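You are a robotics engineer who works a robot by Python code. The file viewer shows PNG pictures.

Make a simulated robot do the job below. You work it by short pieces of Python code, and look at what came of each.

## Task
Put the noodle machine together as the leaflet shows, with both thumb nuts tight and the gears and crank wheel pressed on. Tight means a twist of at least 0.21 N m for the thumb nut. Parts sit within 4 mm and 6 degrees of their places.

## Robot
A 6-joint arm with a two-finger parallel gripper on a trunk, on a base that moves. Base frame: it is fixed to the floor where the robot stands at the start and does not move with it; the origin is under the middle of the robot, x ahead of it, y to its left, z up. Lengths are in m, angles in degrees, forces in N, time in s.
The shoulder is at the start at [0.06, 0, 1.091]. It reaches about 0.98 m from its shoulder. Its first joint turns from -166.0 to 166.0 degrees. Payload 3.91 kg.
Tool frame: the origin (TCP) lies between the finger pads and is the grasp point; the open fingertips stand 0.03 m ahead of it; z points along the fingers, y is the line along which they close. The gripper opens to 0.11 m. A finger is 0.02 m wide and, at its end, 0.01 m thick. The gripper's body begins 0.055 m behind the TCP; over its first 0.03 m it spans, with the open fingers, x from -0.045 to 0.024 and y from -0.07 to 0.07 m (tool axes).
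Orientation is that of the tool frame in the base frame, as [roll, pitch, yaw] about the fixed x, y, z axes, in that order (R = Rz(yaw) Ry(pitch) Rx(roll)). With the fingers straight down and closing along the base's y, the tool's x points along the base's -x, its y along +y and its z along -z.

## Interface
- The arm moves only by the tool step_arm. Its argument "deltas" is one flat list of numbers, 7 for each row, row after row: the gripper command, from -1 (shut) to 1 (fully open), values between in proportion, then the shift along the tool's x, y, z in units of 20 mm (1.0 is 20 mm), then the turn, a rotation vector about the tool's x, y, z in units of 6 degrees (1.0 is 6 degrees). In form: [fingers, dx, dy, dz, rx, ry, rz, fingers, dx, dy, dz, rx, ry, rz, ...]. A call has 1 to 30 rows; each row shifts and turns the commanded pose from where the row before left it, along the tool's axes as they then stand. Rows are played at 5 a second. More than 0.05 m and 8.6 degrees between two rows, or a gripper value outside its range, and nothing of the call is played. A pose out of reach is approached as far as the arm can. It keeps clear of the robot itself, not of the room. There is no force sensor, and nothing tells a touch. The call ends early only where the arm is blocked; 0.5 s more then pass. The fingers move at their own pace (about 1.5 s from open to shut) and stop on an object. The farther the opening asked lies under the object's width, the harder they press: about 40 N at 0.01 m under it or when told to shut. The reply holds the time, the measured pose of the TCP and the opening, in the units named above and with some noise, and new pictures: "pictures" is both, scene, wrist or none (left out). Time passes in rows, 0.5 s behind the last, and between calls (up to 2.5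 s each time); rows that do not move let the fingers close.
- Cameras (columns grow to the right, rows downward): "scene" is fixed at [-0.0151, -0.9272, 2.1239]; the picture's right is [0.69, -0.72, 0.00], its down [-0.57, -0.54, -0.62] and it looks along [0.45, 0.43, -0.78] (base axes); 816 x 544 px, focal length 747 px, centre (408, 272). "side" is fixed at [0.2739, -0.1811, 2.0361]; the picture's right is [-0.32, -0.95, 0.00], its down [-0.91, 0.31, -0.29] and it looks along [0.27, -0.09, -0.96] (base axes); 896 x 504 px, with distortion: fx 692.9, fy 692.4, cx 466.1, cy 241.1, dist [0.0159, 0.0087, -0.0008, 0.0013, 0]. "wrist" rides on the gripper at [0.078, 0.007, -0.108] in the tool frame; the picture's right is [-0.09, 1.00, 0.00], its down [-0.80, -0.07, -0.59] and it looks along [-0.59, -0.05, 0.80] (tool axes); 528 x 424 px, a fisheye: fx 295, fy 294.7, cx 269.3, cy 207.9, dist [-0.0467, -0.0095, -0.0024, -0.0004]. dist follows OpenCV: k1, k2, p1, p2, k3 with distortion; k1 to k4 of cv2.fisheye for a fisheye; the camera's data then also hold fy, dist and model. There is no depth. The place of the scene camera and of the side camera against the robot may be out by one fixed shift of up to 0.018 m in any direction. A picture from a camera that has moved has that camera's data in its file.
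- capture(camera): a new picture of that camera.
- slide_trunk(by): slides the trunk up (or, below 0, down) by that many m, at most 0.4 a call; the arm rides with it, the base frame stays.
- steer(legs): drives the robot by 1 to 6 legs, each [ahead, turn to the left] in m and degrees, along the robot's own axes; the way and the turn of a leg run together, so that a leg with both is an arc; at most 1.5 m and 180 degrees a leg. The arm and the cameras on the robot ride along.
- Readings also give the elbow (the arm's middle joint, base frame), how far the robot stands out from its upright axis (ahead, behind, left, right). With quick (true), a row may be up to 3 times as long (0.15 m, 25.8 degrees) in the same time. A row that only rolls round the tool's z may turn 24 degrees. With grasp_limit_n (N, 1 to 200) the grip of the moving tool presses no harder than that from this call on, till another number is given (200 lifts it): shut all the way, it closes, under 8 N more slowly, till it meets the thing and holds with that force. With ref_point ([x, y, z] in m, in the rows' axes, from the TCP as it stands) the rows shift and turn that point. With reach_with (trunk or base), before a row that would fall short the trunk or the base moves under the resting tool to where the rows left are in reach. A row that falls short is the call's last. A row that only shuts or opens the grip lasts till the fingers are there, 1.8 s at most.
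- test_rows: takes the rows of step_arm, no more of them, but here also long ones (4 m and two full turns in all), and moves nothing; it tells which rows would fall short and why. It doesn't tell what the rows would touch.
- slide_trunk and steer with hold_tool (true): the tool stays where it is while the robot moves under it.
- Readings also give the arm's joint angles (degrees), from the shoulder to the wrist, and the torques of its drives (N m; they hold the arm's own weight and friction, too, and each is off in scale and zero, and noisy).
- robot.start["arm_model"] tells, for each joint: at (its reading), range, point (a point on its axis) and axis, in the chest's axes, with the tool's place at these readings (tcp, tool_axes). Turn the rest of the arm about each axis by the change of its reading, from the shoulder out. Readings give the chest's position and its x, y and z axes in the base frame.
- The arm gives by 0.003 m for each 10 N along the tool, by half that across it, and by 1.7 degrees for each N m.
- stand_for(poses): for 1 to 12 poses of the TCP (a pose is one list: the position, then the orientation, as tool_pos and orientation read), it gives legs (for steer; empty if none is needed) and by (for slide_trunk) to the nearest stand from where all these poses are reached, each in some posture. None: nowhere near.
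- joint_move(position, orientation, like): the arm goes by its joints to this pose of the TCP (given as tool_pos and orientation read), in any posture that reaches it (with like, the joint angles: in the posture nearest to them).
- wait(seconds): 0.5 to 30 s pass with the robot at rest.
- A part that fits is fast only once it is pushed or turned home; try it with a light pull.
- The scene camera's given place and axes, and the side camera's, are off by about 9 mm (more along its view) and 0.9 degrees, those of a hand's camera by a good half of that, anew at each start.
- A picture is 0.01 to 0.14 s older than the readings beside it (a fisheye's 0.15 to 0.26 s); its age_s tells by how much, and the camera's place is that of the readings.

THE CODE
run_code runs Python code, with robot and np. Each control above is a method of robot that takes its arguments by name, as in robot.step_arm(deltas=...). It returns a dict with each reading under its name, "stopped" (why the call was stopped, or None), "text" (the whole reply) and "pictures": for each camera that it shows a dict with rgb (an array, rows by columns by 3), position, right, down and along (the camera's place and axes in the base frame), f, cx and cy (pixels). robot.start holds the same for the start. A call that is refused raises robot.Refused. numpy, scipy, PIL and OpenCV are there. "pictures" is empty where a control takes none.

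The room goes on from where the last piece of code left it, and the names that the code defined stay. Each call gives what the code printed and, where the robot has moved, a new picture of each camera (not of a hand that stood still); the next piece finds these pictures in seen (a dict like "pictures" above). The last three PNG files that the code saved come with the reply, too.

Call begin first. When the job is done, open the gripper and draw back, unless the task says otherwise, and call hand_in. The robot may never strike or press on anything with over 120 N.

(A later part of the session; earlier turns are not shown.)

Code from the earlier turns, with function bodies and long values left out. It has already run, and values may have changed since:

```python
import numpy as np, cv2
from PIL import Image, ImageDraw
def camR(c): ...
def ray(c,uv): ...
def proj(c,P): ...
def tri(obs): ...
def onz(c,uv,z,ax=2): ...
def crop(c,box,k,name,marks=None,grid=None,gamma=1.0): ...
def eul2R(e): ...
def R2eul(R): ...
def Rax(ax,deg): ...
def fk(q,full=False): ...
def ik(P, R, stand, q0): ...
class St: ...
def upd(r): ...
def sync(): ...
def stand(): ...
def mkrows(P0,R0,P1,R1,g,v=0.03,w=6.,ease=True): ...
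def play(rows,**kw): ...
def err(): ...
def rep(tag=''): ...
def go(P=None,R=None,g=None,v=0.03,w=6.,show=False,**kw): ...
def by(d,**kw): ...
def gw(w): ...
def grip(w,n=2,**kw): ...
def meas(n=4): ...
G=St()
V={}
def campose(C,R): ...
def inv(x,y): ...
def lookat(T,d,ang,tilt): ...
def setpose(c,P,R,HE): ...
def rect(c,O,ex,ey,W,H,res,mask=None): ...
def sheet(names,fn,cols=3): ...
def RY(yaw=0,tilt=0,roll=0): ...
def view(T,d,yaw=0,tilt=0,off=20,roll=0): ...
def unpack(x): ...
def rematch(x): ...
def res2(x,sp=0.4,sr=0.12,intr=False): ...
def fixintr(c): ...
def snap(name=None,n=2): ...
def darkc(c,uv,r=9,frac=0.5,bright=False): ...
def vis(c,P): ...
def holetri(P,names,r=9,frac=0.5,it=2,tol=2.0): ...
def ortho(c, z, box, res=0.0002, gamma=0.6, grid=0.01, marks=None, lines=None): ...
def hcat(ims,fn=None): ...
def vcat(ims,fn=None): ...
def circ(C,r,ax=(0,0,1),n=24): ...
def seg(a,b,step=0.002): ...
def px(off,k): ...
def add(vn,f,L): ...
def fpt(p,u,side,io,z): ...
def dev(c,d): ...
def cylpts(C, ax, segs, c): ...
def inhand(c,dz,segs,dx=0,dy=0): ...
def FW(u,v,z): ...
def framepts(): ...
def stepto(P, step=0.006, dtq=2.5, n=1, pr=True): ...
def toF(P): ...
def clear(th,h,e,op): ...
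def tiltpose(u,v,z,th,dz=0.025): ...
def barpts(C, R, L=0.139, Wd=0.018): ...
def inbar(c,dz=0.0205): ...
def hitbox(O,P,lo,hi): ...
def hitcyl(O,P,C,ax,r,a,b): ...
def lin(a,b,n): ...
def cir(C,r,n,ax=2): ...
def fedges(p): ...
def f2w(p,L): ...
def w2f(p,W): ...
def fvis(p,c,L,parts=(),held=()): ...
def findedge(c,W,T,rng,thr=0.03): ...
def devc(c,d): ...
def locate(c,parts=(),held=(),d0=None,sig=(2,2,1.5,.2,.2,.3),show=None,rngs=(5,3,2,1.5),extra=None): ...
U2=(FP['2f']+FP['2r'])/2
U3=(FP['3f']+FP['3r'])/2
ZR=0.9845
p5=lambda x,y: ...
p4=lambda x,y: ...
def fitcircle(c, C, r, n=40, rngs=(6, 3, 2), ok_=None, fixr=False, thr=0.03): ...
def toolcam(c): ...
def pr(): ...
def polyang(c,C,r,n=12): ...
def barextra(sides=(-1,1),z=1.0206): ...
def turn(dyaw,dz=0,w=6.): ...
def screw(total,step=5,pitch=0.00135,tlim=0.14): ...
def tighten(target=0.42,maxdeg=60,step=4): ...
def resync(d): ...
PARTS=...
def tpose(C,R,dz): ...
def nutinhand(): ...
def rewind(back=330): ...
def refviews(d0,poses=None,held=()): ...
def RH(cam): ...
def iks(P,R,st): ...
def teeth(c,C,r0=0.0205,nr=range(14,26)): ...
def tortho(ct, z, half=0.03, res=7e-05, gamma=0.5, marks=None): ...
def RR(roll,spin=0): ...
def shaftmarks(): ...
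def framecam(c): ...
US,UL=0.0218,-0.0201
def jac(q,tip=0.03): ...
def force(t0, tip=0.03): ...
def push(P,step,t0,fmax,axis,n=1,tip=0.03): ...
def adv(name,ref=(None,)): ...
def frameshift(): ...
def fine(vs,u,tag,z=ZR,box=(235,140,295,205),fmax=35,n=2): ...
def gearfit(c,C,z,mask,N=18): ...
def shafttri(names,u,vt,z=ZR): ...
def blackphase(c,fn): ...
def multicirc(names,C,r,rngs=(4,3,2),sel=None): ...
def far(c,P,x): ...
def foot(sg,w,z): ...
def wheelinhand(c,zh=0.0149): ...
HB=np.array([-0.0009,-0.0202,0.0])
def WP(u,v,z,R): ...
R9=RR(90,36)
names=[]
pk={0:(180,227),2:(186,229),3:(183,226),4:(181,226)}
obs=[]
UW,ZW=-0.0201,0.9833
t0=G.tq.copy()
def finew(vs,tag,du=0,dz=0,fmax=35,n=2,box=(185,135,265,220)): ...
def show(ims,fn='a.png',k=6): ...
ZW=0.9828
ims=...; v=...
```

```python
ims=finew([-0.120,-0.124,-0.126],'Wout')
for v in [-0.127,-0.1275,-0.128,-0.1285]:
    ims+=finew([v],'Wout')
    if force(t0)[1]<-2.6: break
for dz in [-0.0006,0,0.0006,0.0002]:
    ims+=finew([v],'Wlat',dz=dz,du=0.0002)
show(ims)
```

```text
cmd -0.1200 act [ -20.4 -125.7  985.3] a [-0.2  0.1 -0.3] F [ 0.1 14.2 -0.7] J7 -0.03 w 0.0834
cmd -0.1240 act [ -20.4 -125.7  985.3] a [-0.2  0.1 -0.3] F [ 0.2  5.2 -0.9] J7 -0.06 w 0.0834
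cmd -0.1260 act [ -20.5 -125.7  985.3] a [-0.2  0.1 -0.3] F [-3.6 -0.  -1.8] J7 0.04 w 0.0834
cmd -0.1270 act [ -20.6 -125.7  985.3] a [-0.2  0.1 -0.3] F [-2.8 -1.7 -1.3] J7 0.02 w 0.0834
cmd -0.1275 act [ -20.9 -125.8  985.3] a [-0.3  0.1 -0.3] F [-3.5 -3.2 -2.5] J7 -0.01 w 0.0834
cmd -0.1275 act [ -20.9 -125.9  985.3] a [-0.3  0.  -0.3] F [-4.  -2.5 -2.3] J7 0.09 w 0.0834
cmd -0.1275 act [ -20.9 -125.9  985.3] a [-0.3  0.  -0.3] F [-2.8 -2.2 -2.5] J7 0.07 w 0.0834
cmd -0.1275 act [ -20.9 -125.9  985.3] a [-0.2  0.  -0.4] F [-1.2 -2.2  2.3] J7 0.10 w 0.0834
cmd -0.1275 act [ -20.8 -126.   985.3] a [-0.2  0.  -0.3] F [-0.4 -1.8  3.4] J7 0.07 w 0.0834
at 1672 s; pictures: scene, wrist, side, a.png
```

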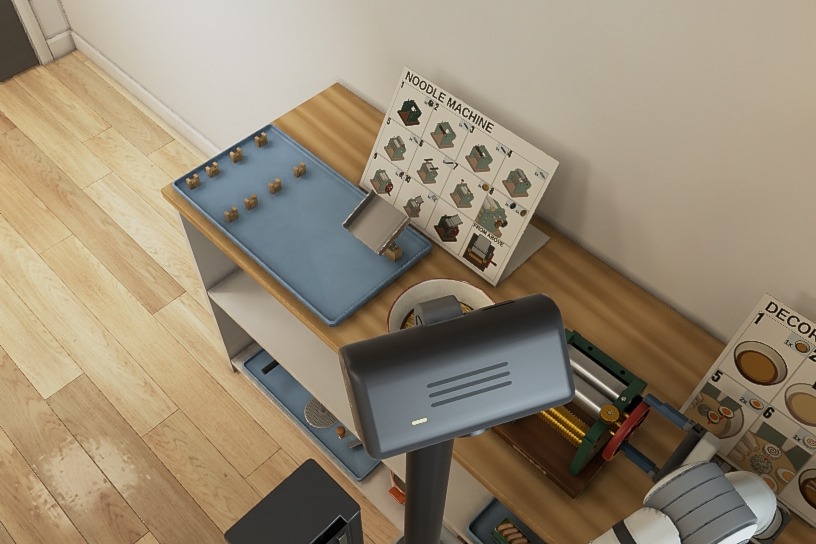

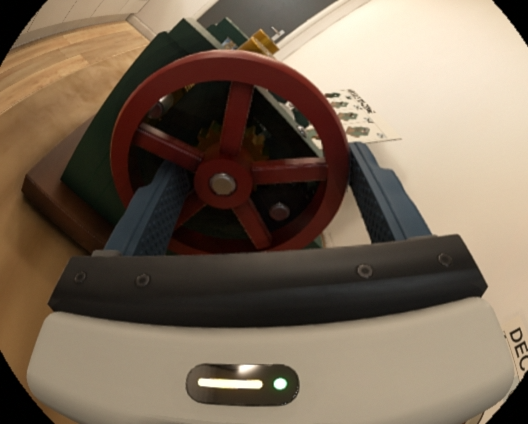

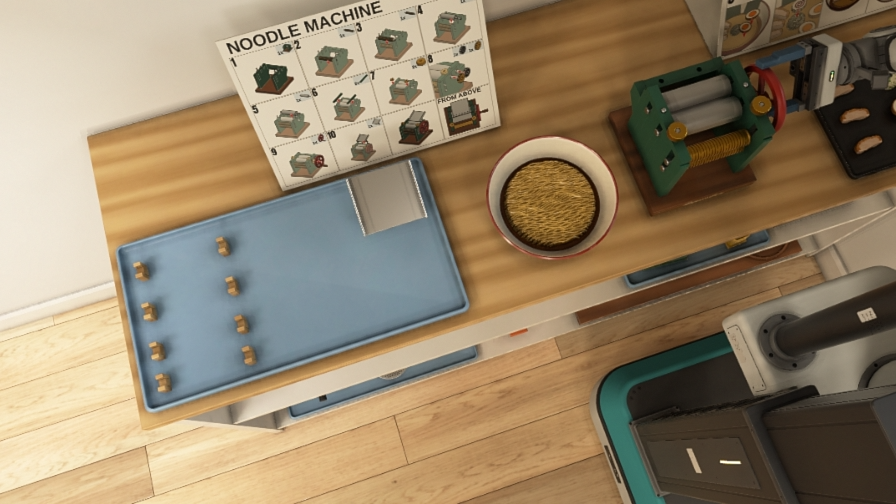

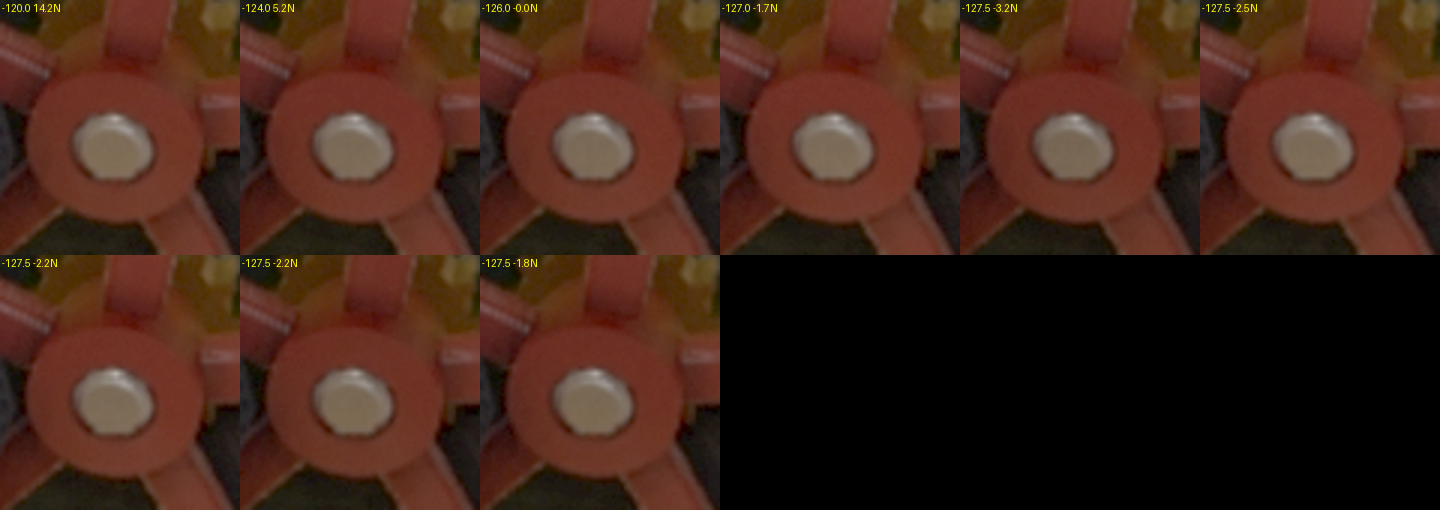

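```python
finew([-0.1252],'Wneu',dz=-0.001,du=0.0003)
grip(0.097,n=6); meas(2); pr(); c0=snap('W_rel',2); t1=G.tq.copy()
for v in (-0.132,-0.14,-0.15,-0.17,-0.20):
    go(WP(UW+0.0003,v,ZW-0.001,R9),R9,v=0.005); meas(1); print(v,force(t1).round(1))
c=snap('W_done',3)
hcat([crop(x,(90,0,410,260),2.5,None,gamma=.55) for x in (c0,c)],'a.png')
```

```text
cmd -0.1252 act [ -20.7 -126.   985.3] a [-0.2  0.1 -0.2] F [-1.3  3.8 -3.7] J7 0.01 w 0.0834
[ 0.6452 -0.8412  0.9987] e [-1.1  0.7  3.1] a [-0.2  0.  -0.2] tq [  1.62 -21.03  -4.88   0.94   1.31   0.06] w 0.0972
-0.132 [0.1 0.3 0.1]
-0.14 [-0.1 -0.1  0.1]
-0.15 [ 0.1  0.3 -0. ]
-0.17 [ 0.2 -0.1  0. ]
-0.2 [0.4 0.  0.4]
at 1687 s; pictures: scene, wrist, side, a.png
```

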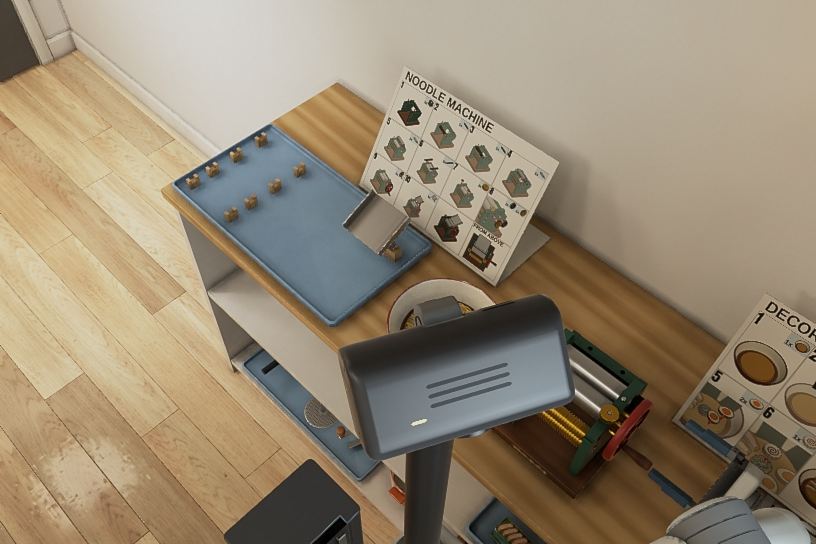

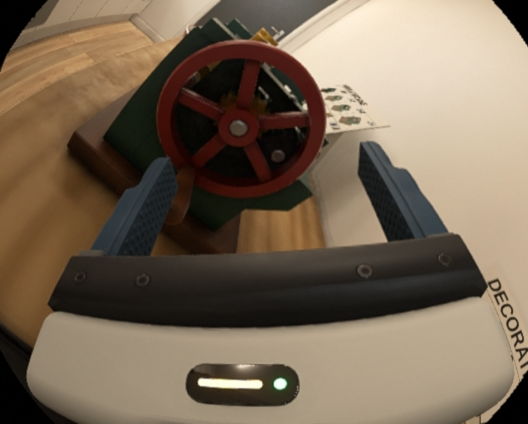

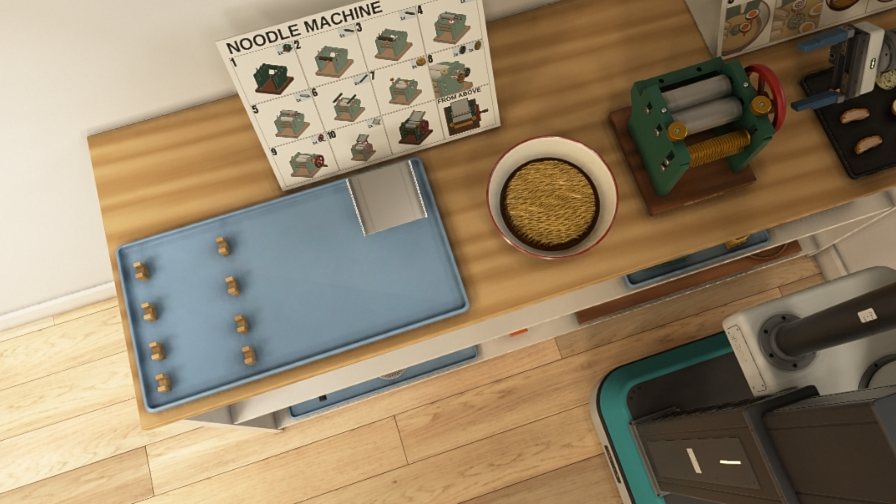

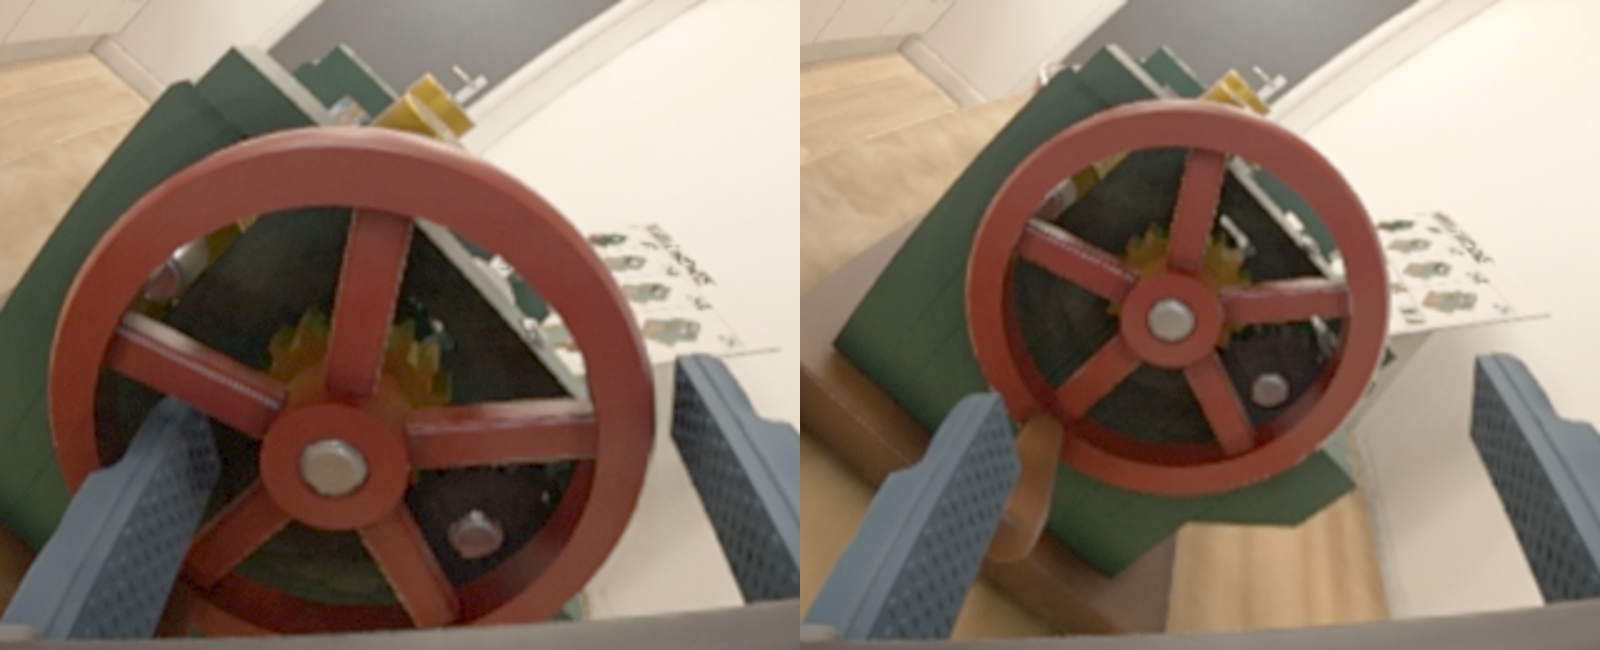

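```python
go(FW(-0.008,-0.20,1.07),RR(80,30),w=4,v=0.015)
go(FW(0,-0.18,1.13),RR(45,15),w=5)
go(FW(0.02,-0.12,1.15),RR(0),w=5); meas(3); sync()
PARTS2=PARTS+[('c',(U2,0,ZR),(0,1,0),0.062,-0.113,-0.093),('c',(U2,0,ZR),(0,1,0),0.023,-0.094,-0.082),('c',(U3,0,ZR),(0,1,0),0.023,-0.094,-0.082)]
ims=[]
for i,(P,R) in enumerate([(FW(0.06,-0.10,1.12),RR(0)),(FW(0.07,0,1.10),RR(0))]):
    go(P,R); meas(2); c=snap('top%d'%i,3); pr(); d=locate(c,PARTS2,(),sig=(4,4,4,.3,.3,.4))
    ims.append(crop(c,(110,0,430,245),2.8,None,gamma=.6))
hcat(ims,'a.png')
```

```text
[ 0.7143 -0.8171  1.12  ] e [ 0.2  0.4 -0.8] a [-0.1 -0.3  0.2] tq [  1.46 -19.32  -8.64   0.12   0.16   0.02] w 0.0972
locate: true-cmd [ 1.15  0.65 -0.41  0.11 -0.07 -0.08] sd [0.44 0.4  0.65 0.19 0.18 0.09] n 106 mad 0.12
[ 0.7258 -0.7173  1.1   ] e [-0.2  1.  -0.6] a [-0.1 -0.3  0.2] tq [  1.72 -20.38  -8.71   0.16   0.17   0.01] w 0.0972
locate: true-cmd [1.06 0.72 0.08 0.12 0.11 0.1 ] sd [0.37 0.45 0.26 0.21 0.18 0.08] n 109 mad 0.18
at 1701 s; pictures: scene, wrist, side, a.png
```

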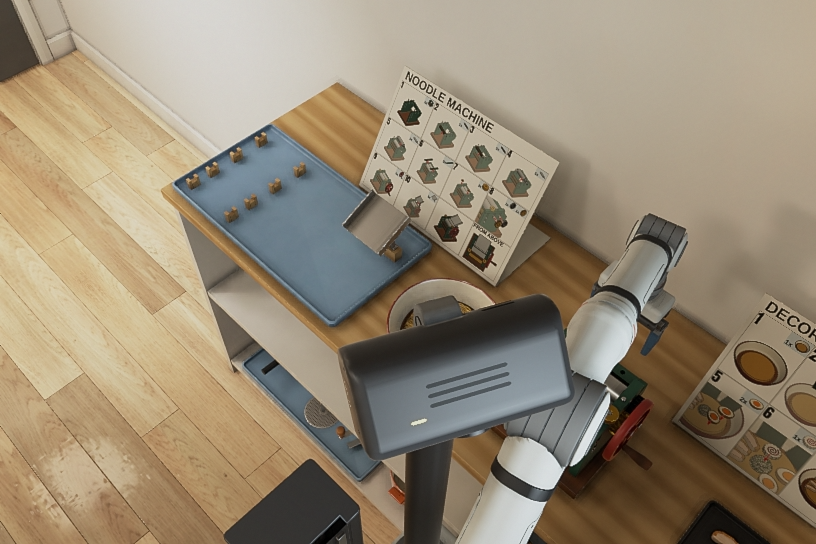

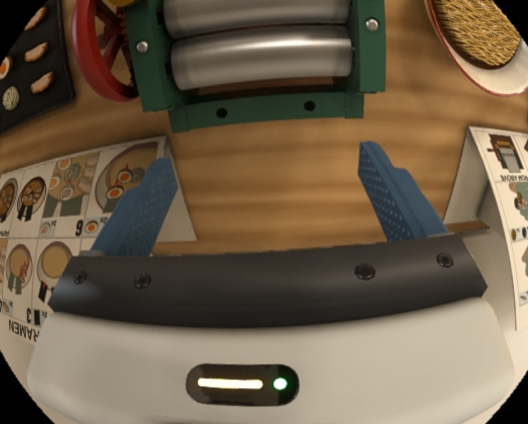

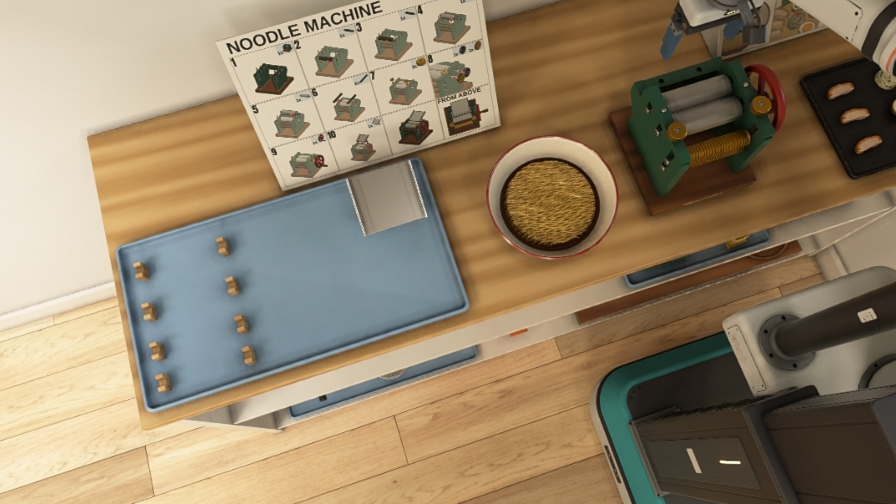

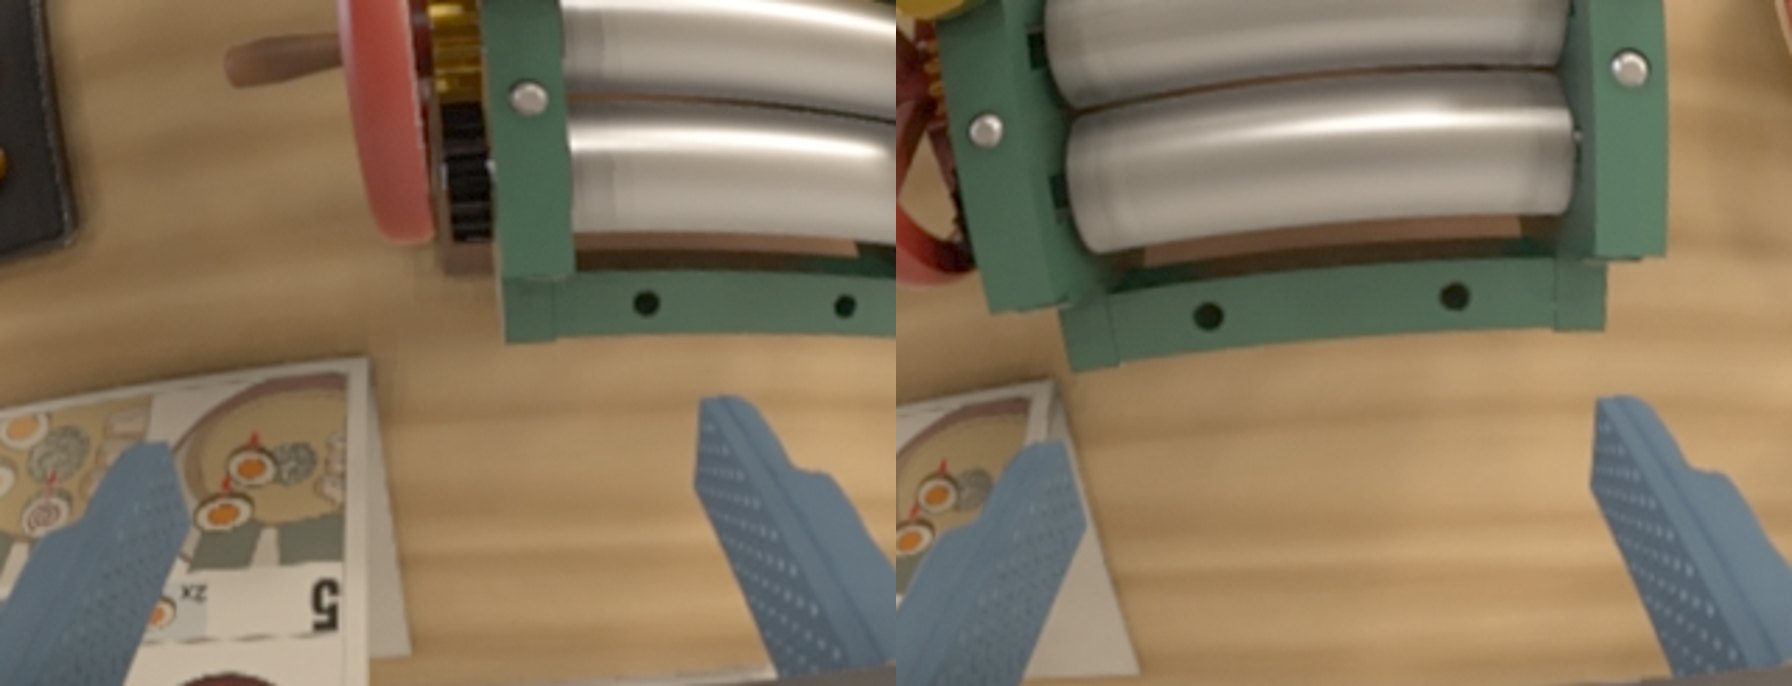

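```python
go([0.60,-0.80,1.15],RR(0)); grip(0.11,n=3)
r=upd(robot.steer(legs=[[-0.63,0]])); meas(3); sync(); print(stand()); rep()
nm=[]
for i,(P,R) in enumerate([([0.70,-0.177,1.07],RY(0)),([0.66,-0.177,1.04],RY(0,24)),([0.60,-0.177,0.96],RY(0,30)),([0.585,-0.177,0.92],RY(0,35))]):
    go(P,R,v=0.02,w=5); meas(2); c=snap('ch%d'%i,3); nm.append('ch%d'%i); pr()
vcat([hcat([crop(V[n],(110,0,430,250),2.8,None,gamma=.7,grid=20) for n in nm[i:i+2]]) for i in (0,2)],'a.png')
```

```text
(0.1107, -0.1497, -91.4, 1.0922)
 cmd [ 0.6103 -0.1741  1.1492] err mm [0. 0. 0.] deg [0. 0. 0.] w 0.1099 q [-96.  16.   0.  97.   0.  67.   5.] tq [  1.55 -13.71  -0.63  -8.58   0.13   0.2    0.04]
[ 0.7   -0.177  1.07 ] e [ 0.4 -1.4 -1.6] a [ 0.   0.  -0.2] tq [  1.64 -18.58  -8.32   0.16   0.21   0.  ] w 0.1099
[ 0.66  -0.177  1.04 ] e [ 1.6  0.1 -0.1] a [-0. -0.  0.] tq [  1.34 -14.08  -7.72   0.1   -0.3   -0.  ] w 0.1099
[ 0.6   -0.177  0.96 ] e [8.5 0.2 9.4] a [0.1 1.2 0. ] tq [  1.56 -13.28  -5.82   0.15  -0.2   -0.01] w 0.1099
[ 0.585 -0.177  0.92 ] e [22.6  1.2 45.4] a [0.2 6.1 0. ] tq [  1.72 -13.05  -5.64   0.15   0.02  -0.01] w 0.1099
at 1722 s; pictures: scene, wrist, side, a.png
```

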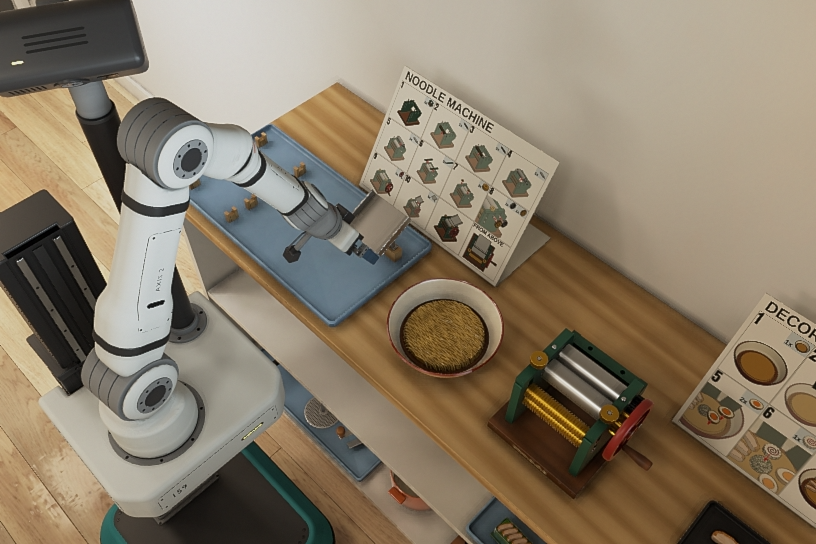

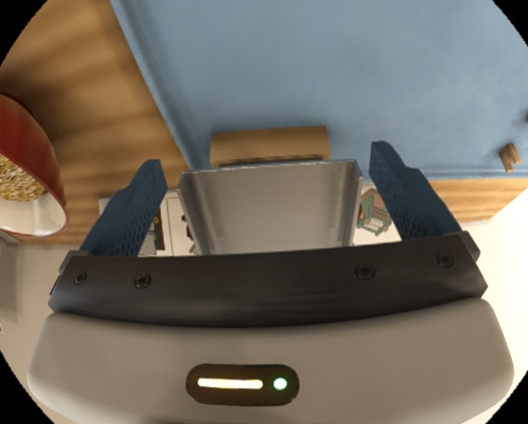

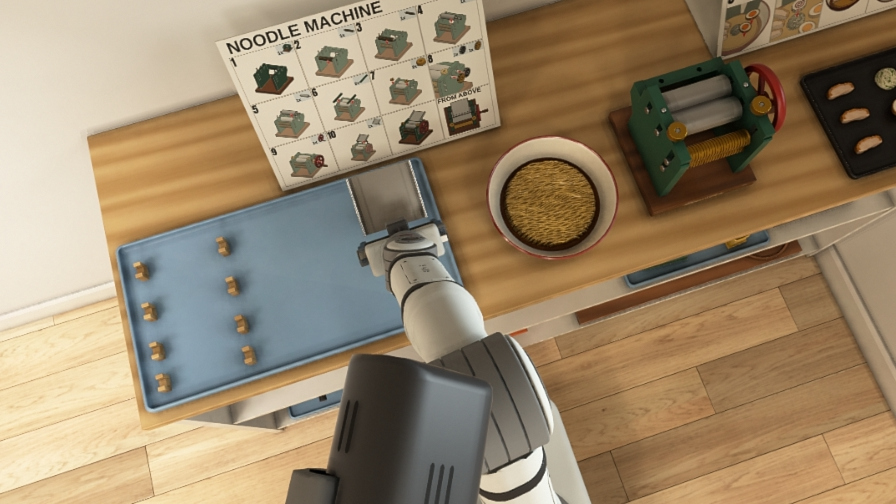

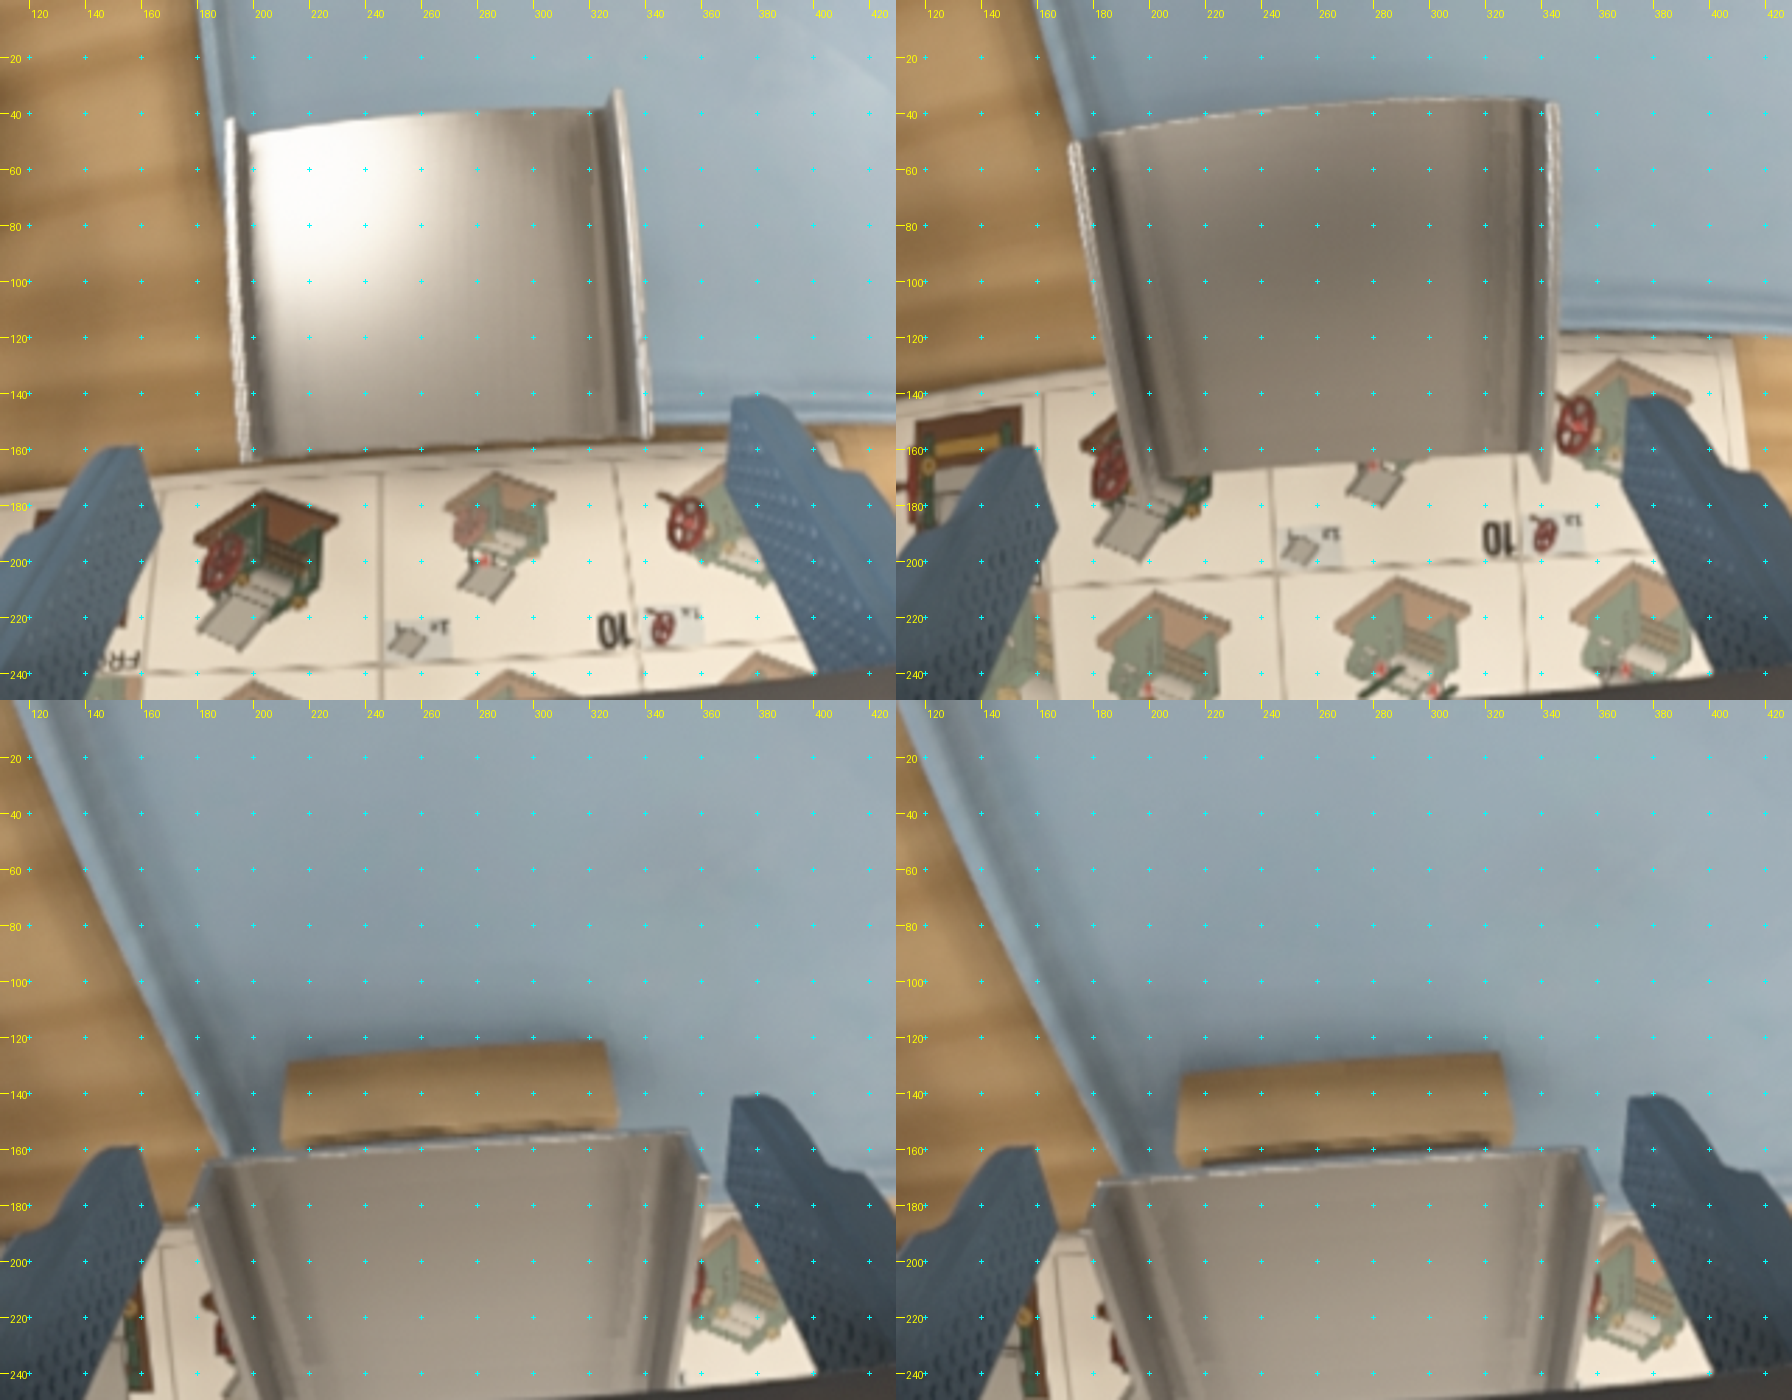

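```python
print(G.q); meas(3); sync()
_go=go
def go(*a,**k):
    r=_go(*a,**k); e,an=err()
    if np.linalg.norm(e)>7: 
        print(r['text'][:600]); meas(2); sync(); raise RuntimeError('fell short %s'%e)
    return r
go([0.60,-0.177,1.0],RY(0,24),v=0.015); go([0.62,-0.177,1.06],RY(0))
r=upd(robot.steer(legs=[[-0.07,0]])); meas(4); sync(); print(stand()); rep()
nm=[]
for i,(P,R) in enumerate([([0.70,-0.177,1.07],RY(0)),([0.66,-0.177,1.04],RY(0,24)),([0.69,-0.05,1.04],RY(-90,0)),([0.70,-0.06,0.95],RY(-90,25)),([0.70,-0.07,0.915],RY(-90,35))]):
    if i==2: go([0.68,-0.08,1.06],RY(0))
    go(P,R,v=0.02,w=7); meas(2); c=snap('ch%d'%i,3); nm.append('ch%d'%i); pr()
vcat([hcat([crop(V[n],(130,30,430,255),3,None,gamma=.7,grid=20) for n in nm[3:5]])],'a.png')
```

```text
[-96.1  21.8   0.  128.6 -71.4   2.3  75.6]
(0.1133, -0.0789, -91.4, 1.091)
 cmd [ 0.6208 -0.1086  1.0605] err mm [0. 0. 0.] deg [0. 0. 0.] w 0.1099 q [-95.  22.   0. 103.   0.  55.   4.] tq [  1.42 -15.12  -0.56  -7.82   0.13   0.2    0.02]
[ 0.7   -0.177  1.07 ] e [0.6 0.6 0.1] a [0.1 0.  0. ] tq [  1.66 -18.6   -8.22   0.14   0.18   0.04] w 0.1099
[ 0.66  -0.177  1.04 ] e [ 0.9 -1.1  0.3] a [ 0.  -0.   0.1] tq [  1.7  -14.23  -7.84   0.14  -0.32   0.02] w 0.1099
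[ 0.69 -0.05  1.04] e [ 1.  -0.2 -1.1] a [0.3 0.  0.3] tq [  1.69 -18.6   -8.04   0.16   0.16   0.02] w 0.1099
[ 0.7  -0.06  0.95] e [-0.8 -0.3 -1.5] a [ 0.1 -0.3  0.1] tq [  1.71 -20.85  -7.14  -0.32   0.48   0.01] w 0.1099
[ 0.7   -0.07   0.915] e [ 0.8  0.6 -2.6] a [ 0.1 -0.2 -0. ] tq [  1.52 -21.74  -6.81  -0.46   0.62   0.02] w 0.1099
at 1747 s; pictures: scene, wrist, side, a.png
```

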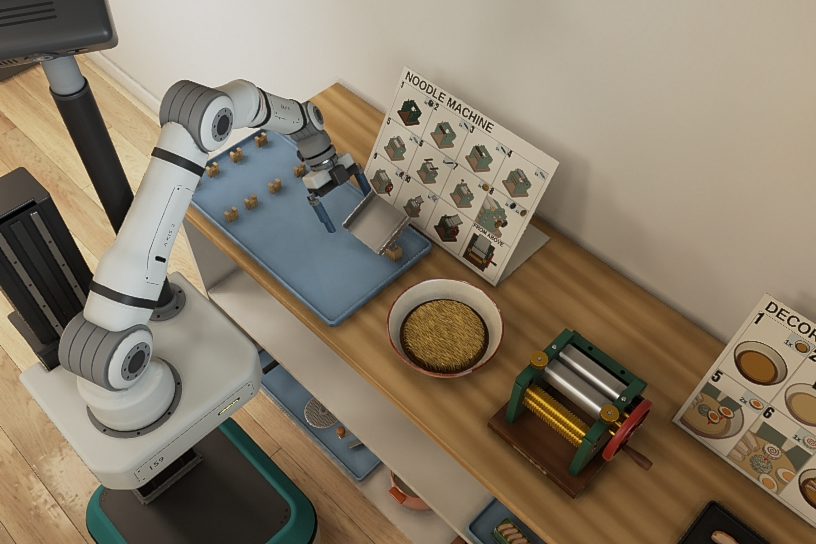

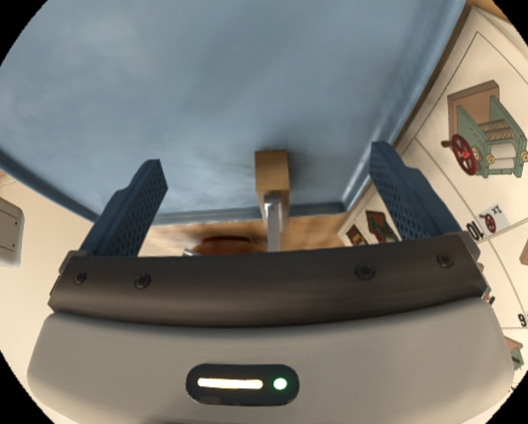

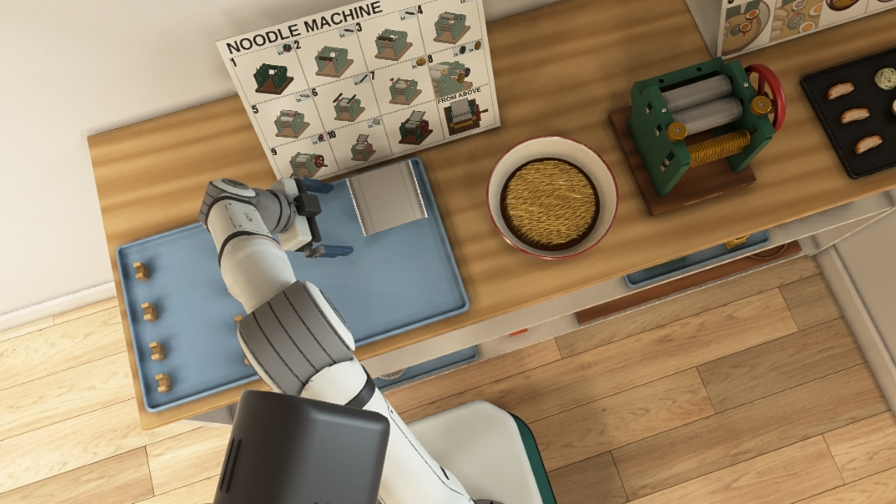

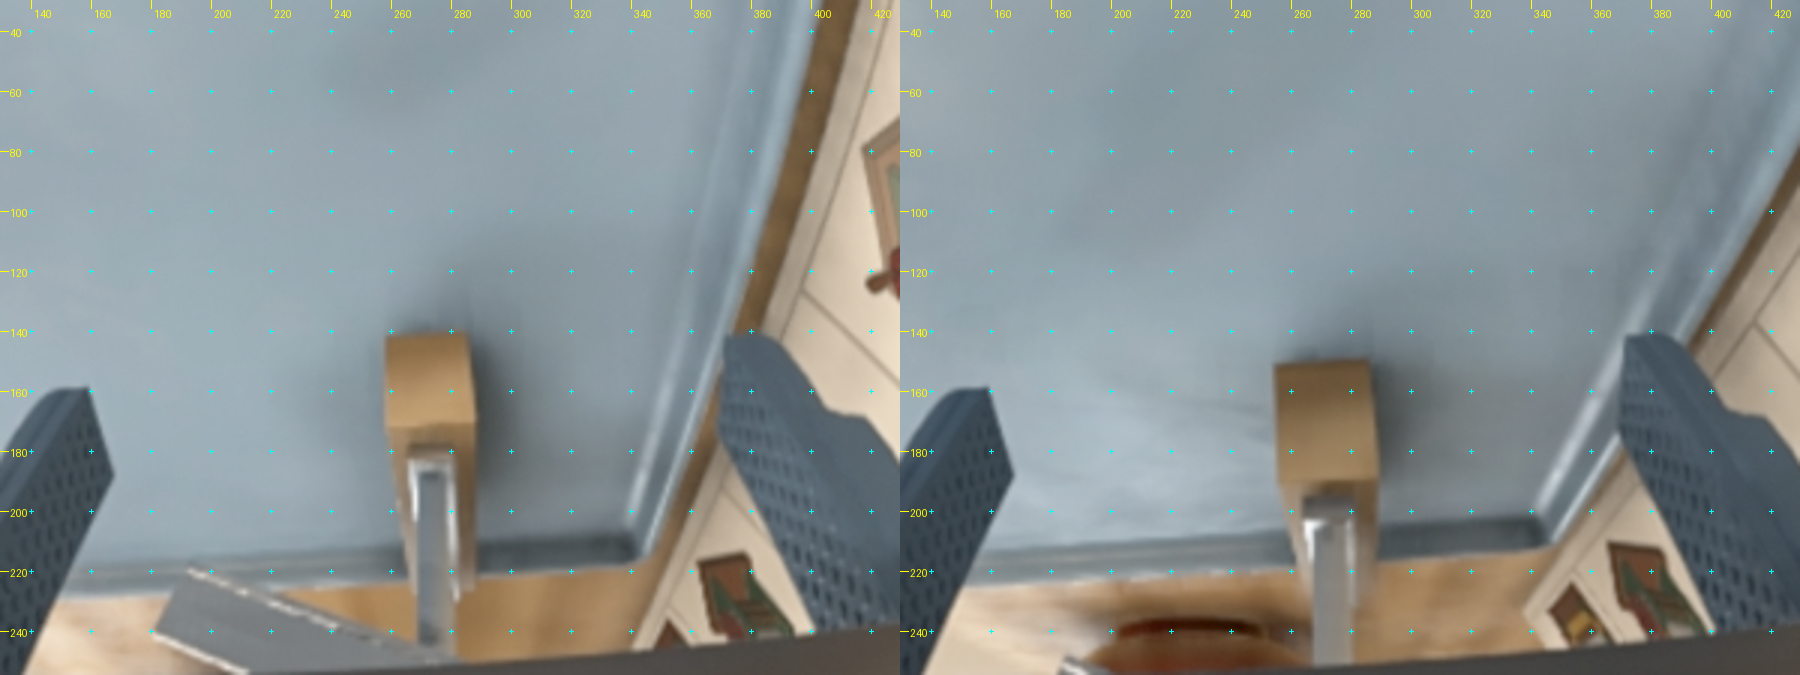

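```python
CH=dict(x=0.7045,y=-0.1776,yaw=-0.93,z=0.9505,sl=23.7,f=0.062,b=0.038,W=0.055,t=0.002,H=0.018,fw=0.006,fl=0.044,fz=0.893,pw=0.004,py=0.035)
def chM(p):
    Ry=Rax('z',p['yaw']); s=np.radians(p['sl']); a=Ry@np.array([np.cos(s),0,np.sin(s)]); n=Ry@np.array([-np.sin(s),0,np.cos(s)]); return np.array([p['x'],p['y'],p['z']]),a,Ry[:,1],n,Ry
def chP(p,s,y,h): O,a,b,n,_=chM(p); return O+s*a+y*b+h*n
def chedges(p):
    E={}
    for sg,k in((-1,'R'),(1,'L')):
        for o,y in(('o',sg*p['W']),('i',sg*(p['W']-p['t']))):
            E[k+o+'top']=lin(chP(p,-p['f']+.003,y,p['H']),chP(p,p['b']-.003,y,p['H']),16)
        E[k+'bot']=lin(chP(p,-p['f']+.003,sg*p['W'],0),chP(p,p['b']-.003,sg*p['W'],0),16)
        E[k+'front']=lin(chP(p,-p['f'],sg*p['W'],.003),chP(p,-p['f'],sg*p['W'],p['H']-.002),4)
        E[k+'rear']=lin(chP(p,p['b'],sg*p['W'],.003),chP(p,p['b'],sg*p['W'],p['H']-.002),4)
    for h,k in((0,'0'),(p['t'],'1')):
        E['front'+k]=lin(chP(p,-p['f'],-.048,h),chP(p,-p['f'],.048,h),16); E['rear'+k]=lin(chP(p,p['b'],-.048,h),chP(p,p['b'],.048,h),16)
    O,a,b,n,Ry=chM(p); F=lambda x,y,z:np.r_[O[:2],0]+Ry@np.array([x,y,z])
    E['footF']=lin(F(-p['fw'],-.04,p['fz']),F(-p['fw'],.04,p['fz']),12); E['footB']=lin(F(p['fw'],-.04,p['fz']),F(p['fw'],.04,p['fz']),12)
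    E['footL']=lin(F(-p['fw'],p['fl'],p['fz']),F(p['fw'],p['fl'],p['fz']),4)
    E['postF']=lin(F(-p['pw'],p['py']+p['pw'],p['fz']+.004),F(-p['pw'],p['py']+p['pw'],0.94),10); E['postB']=lin(F(p['pw'],p['py']+p['pw'],p['fz']+.004),F(p['pw'],p['py']+p['pw'],0.94),10)
    return E
def chshow(p,names,fn,k=3.2):
    ims=[]
    for n in names:
        c=V[n] if isinstance(n,str) else n; m=proj(c,np.concatenate([e[0] for e in chedges(p).values()]))
        ims.append(crop(c,(160,20,380,255),k,None,marks=m,gamma=.7))
    hcat(ims,fn)
chshow(CH,nm[:2],'a.png',4); chshow(CH,nm[2:4],'b.png',4)
```

```text
at 1747 s; pictures: a.png, b.png
```

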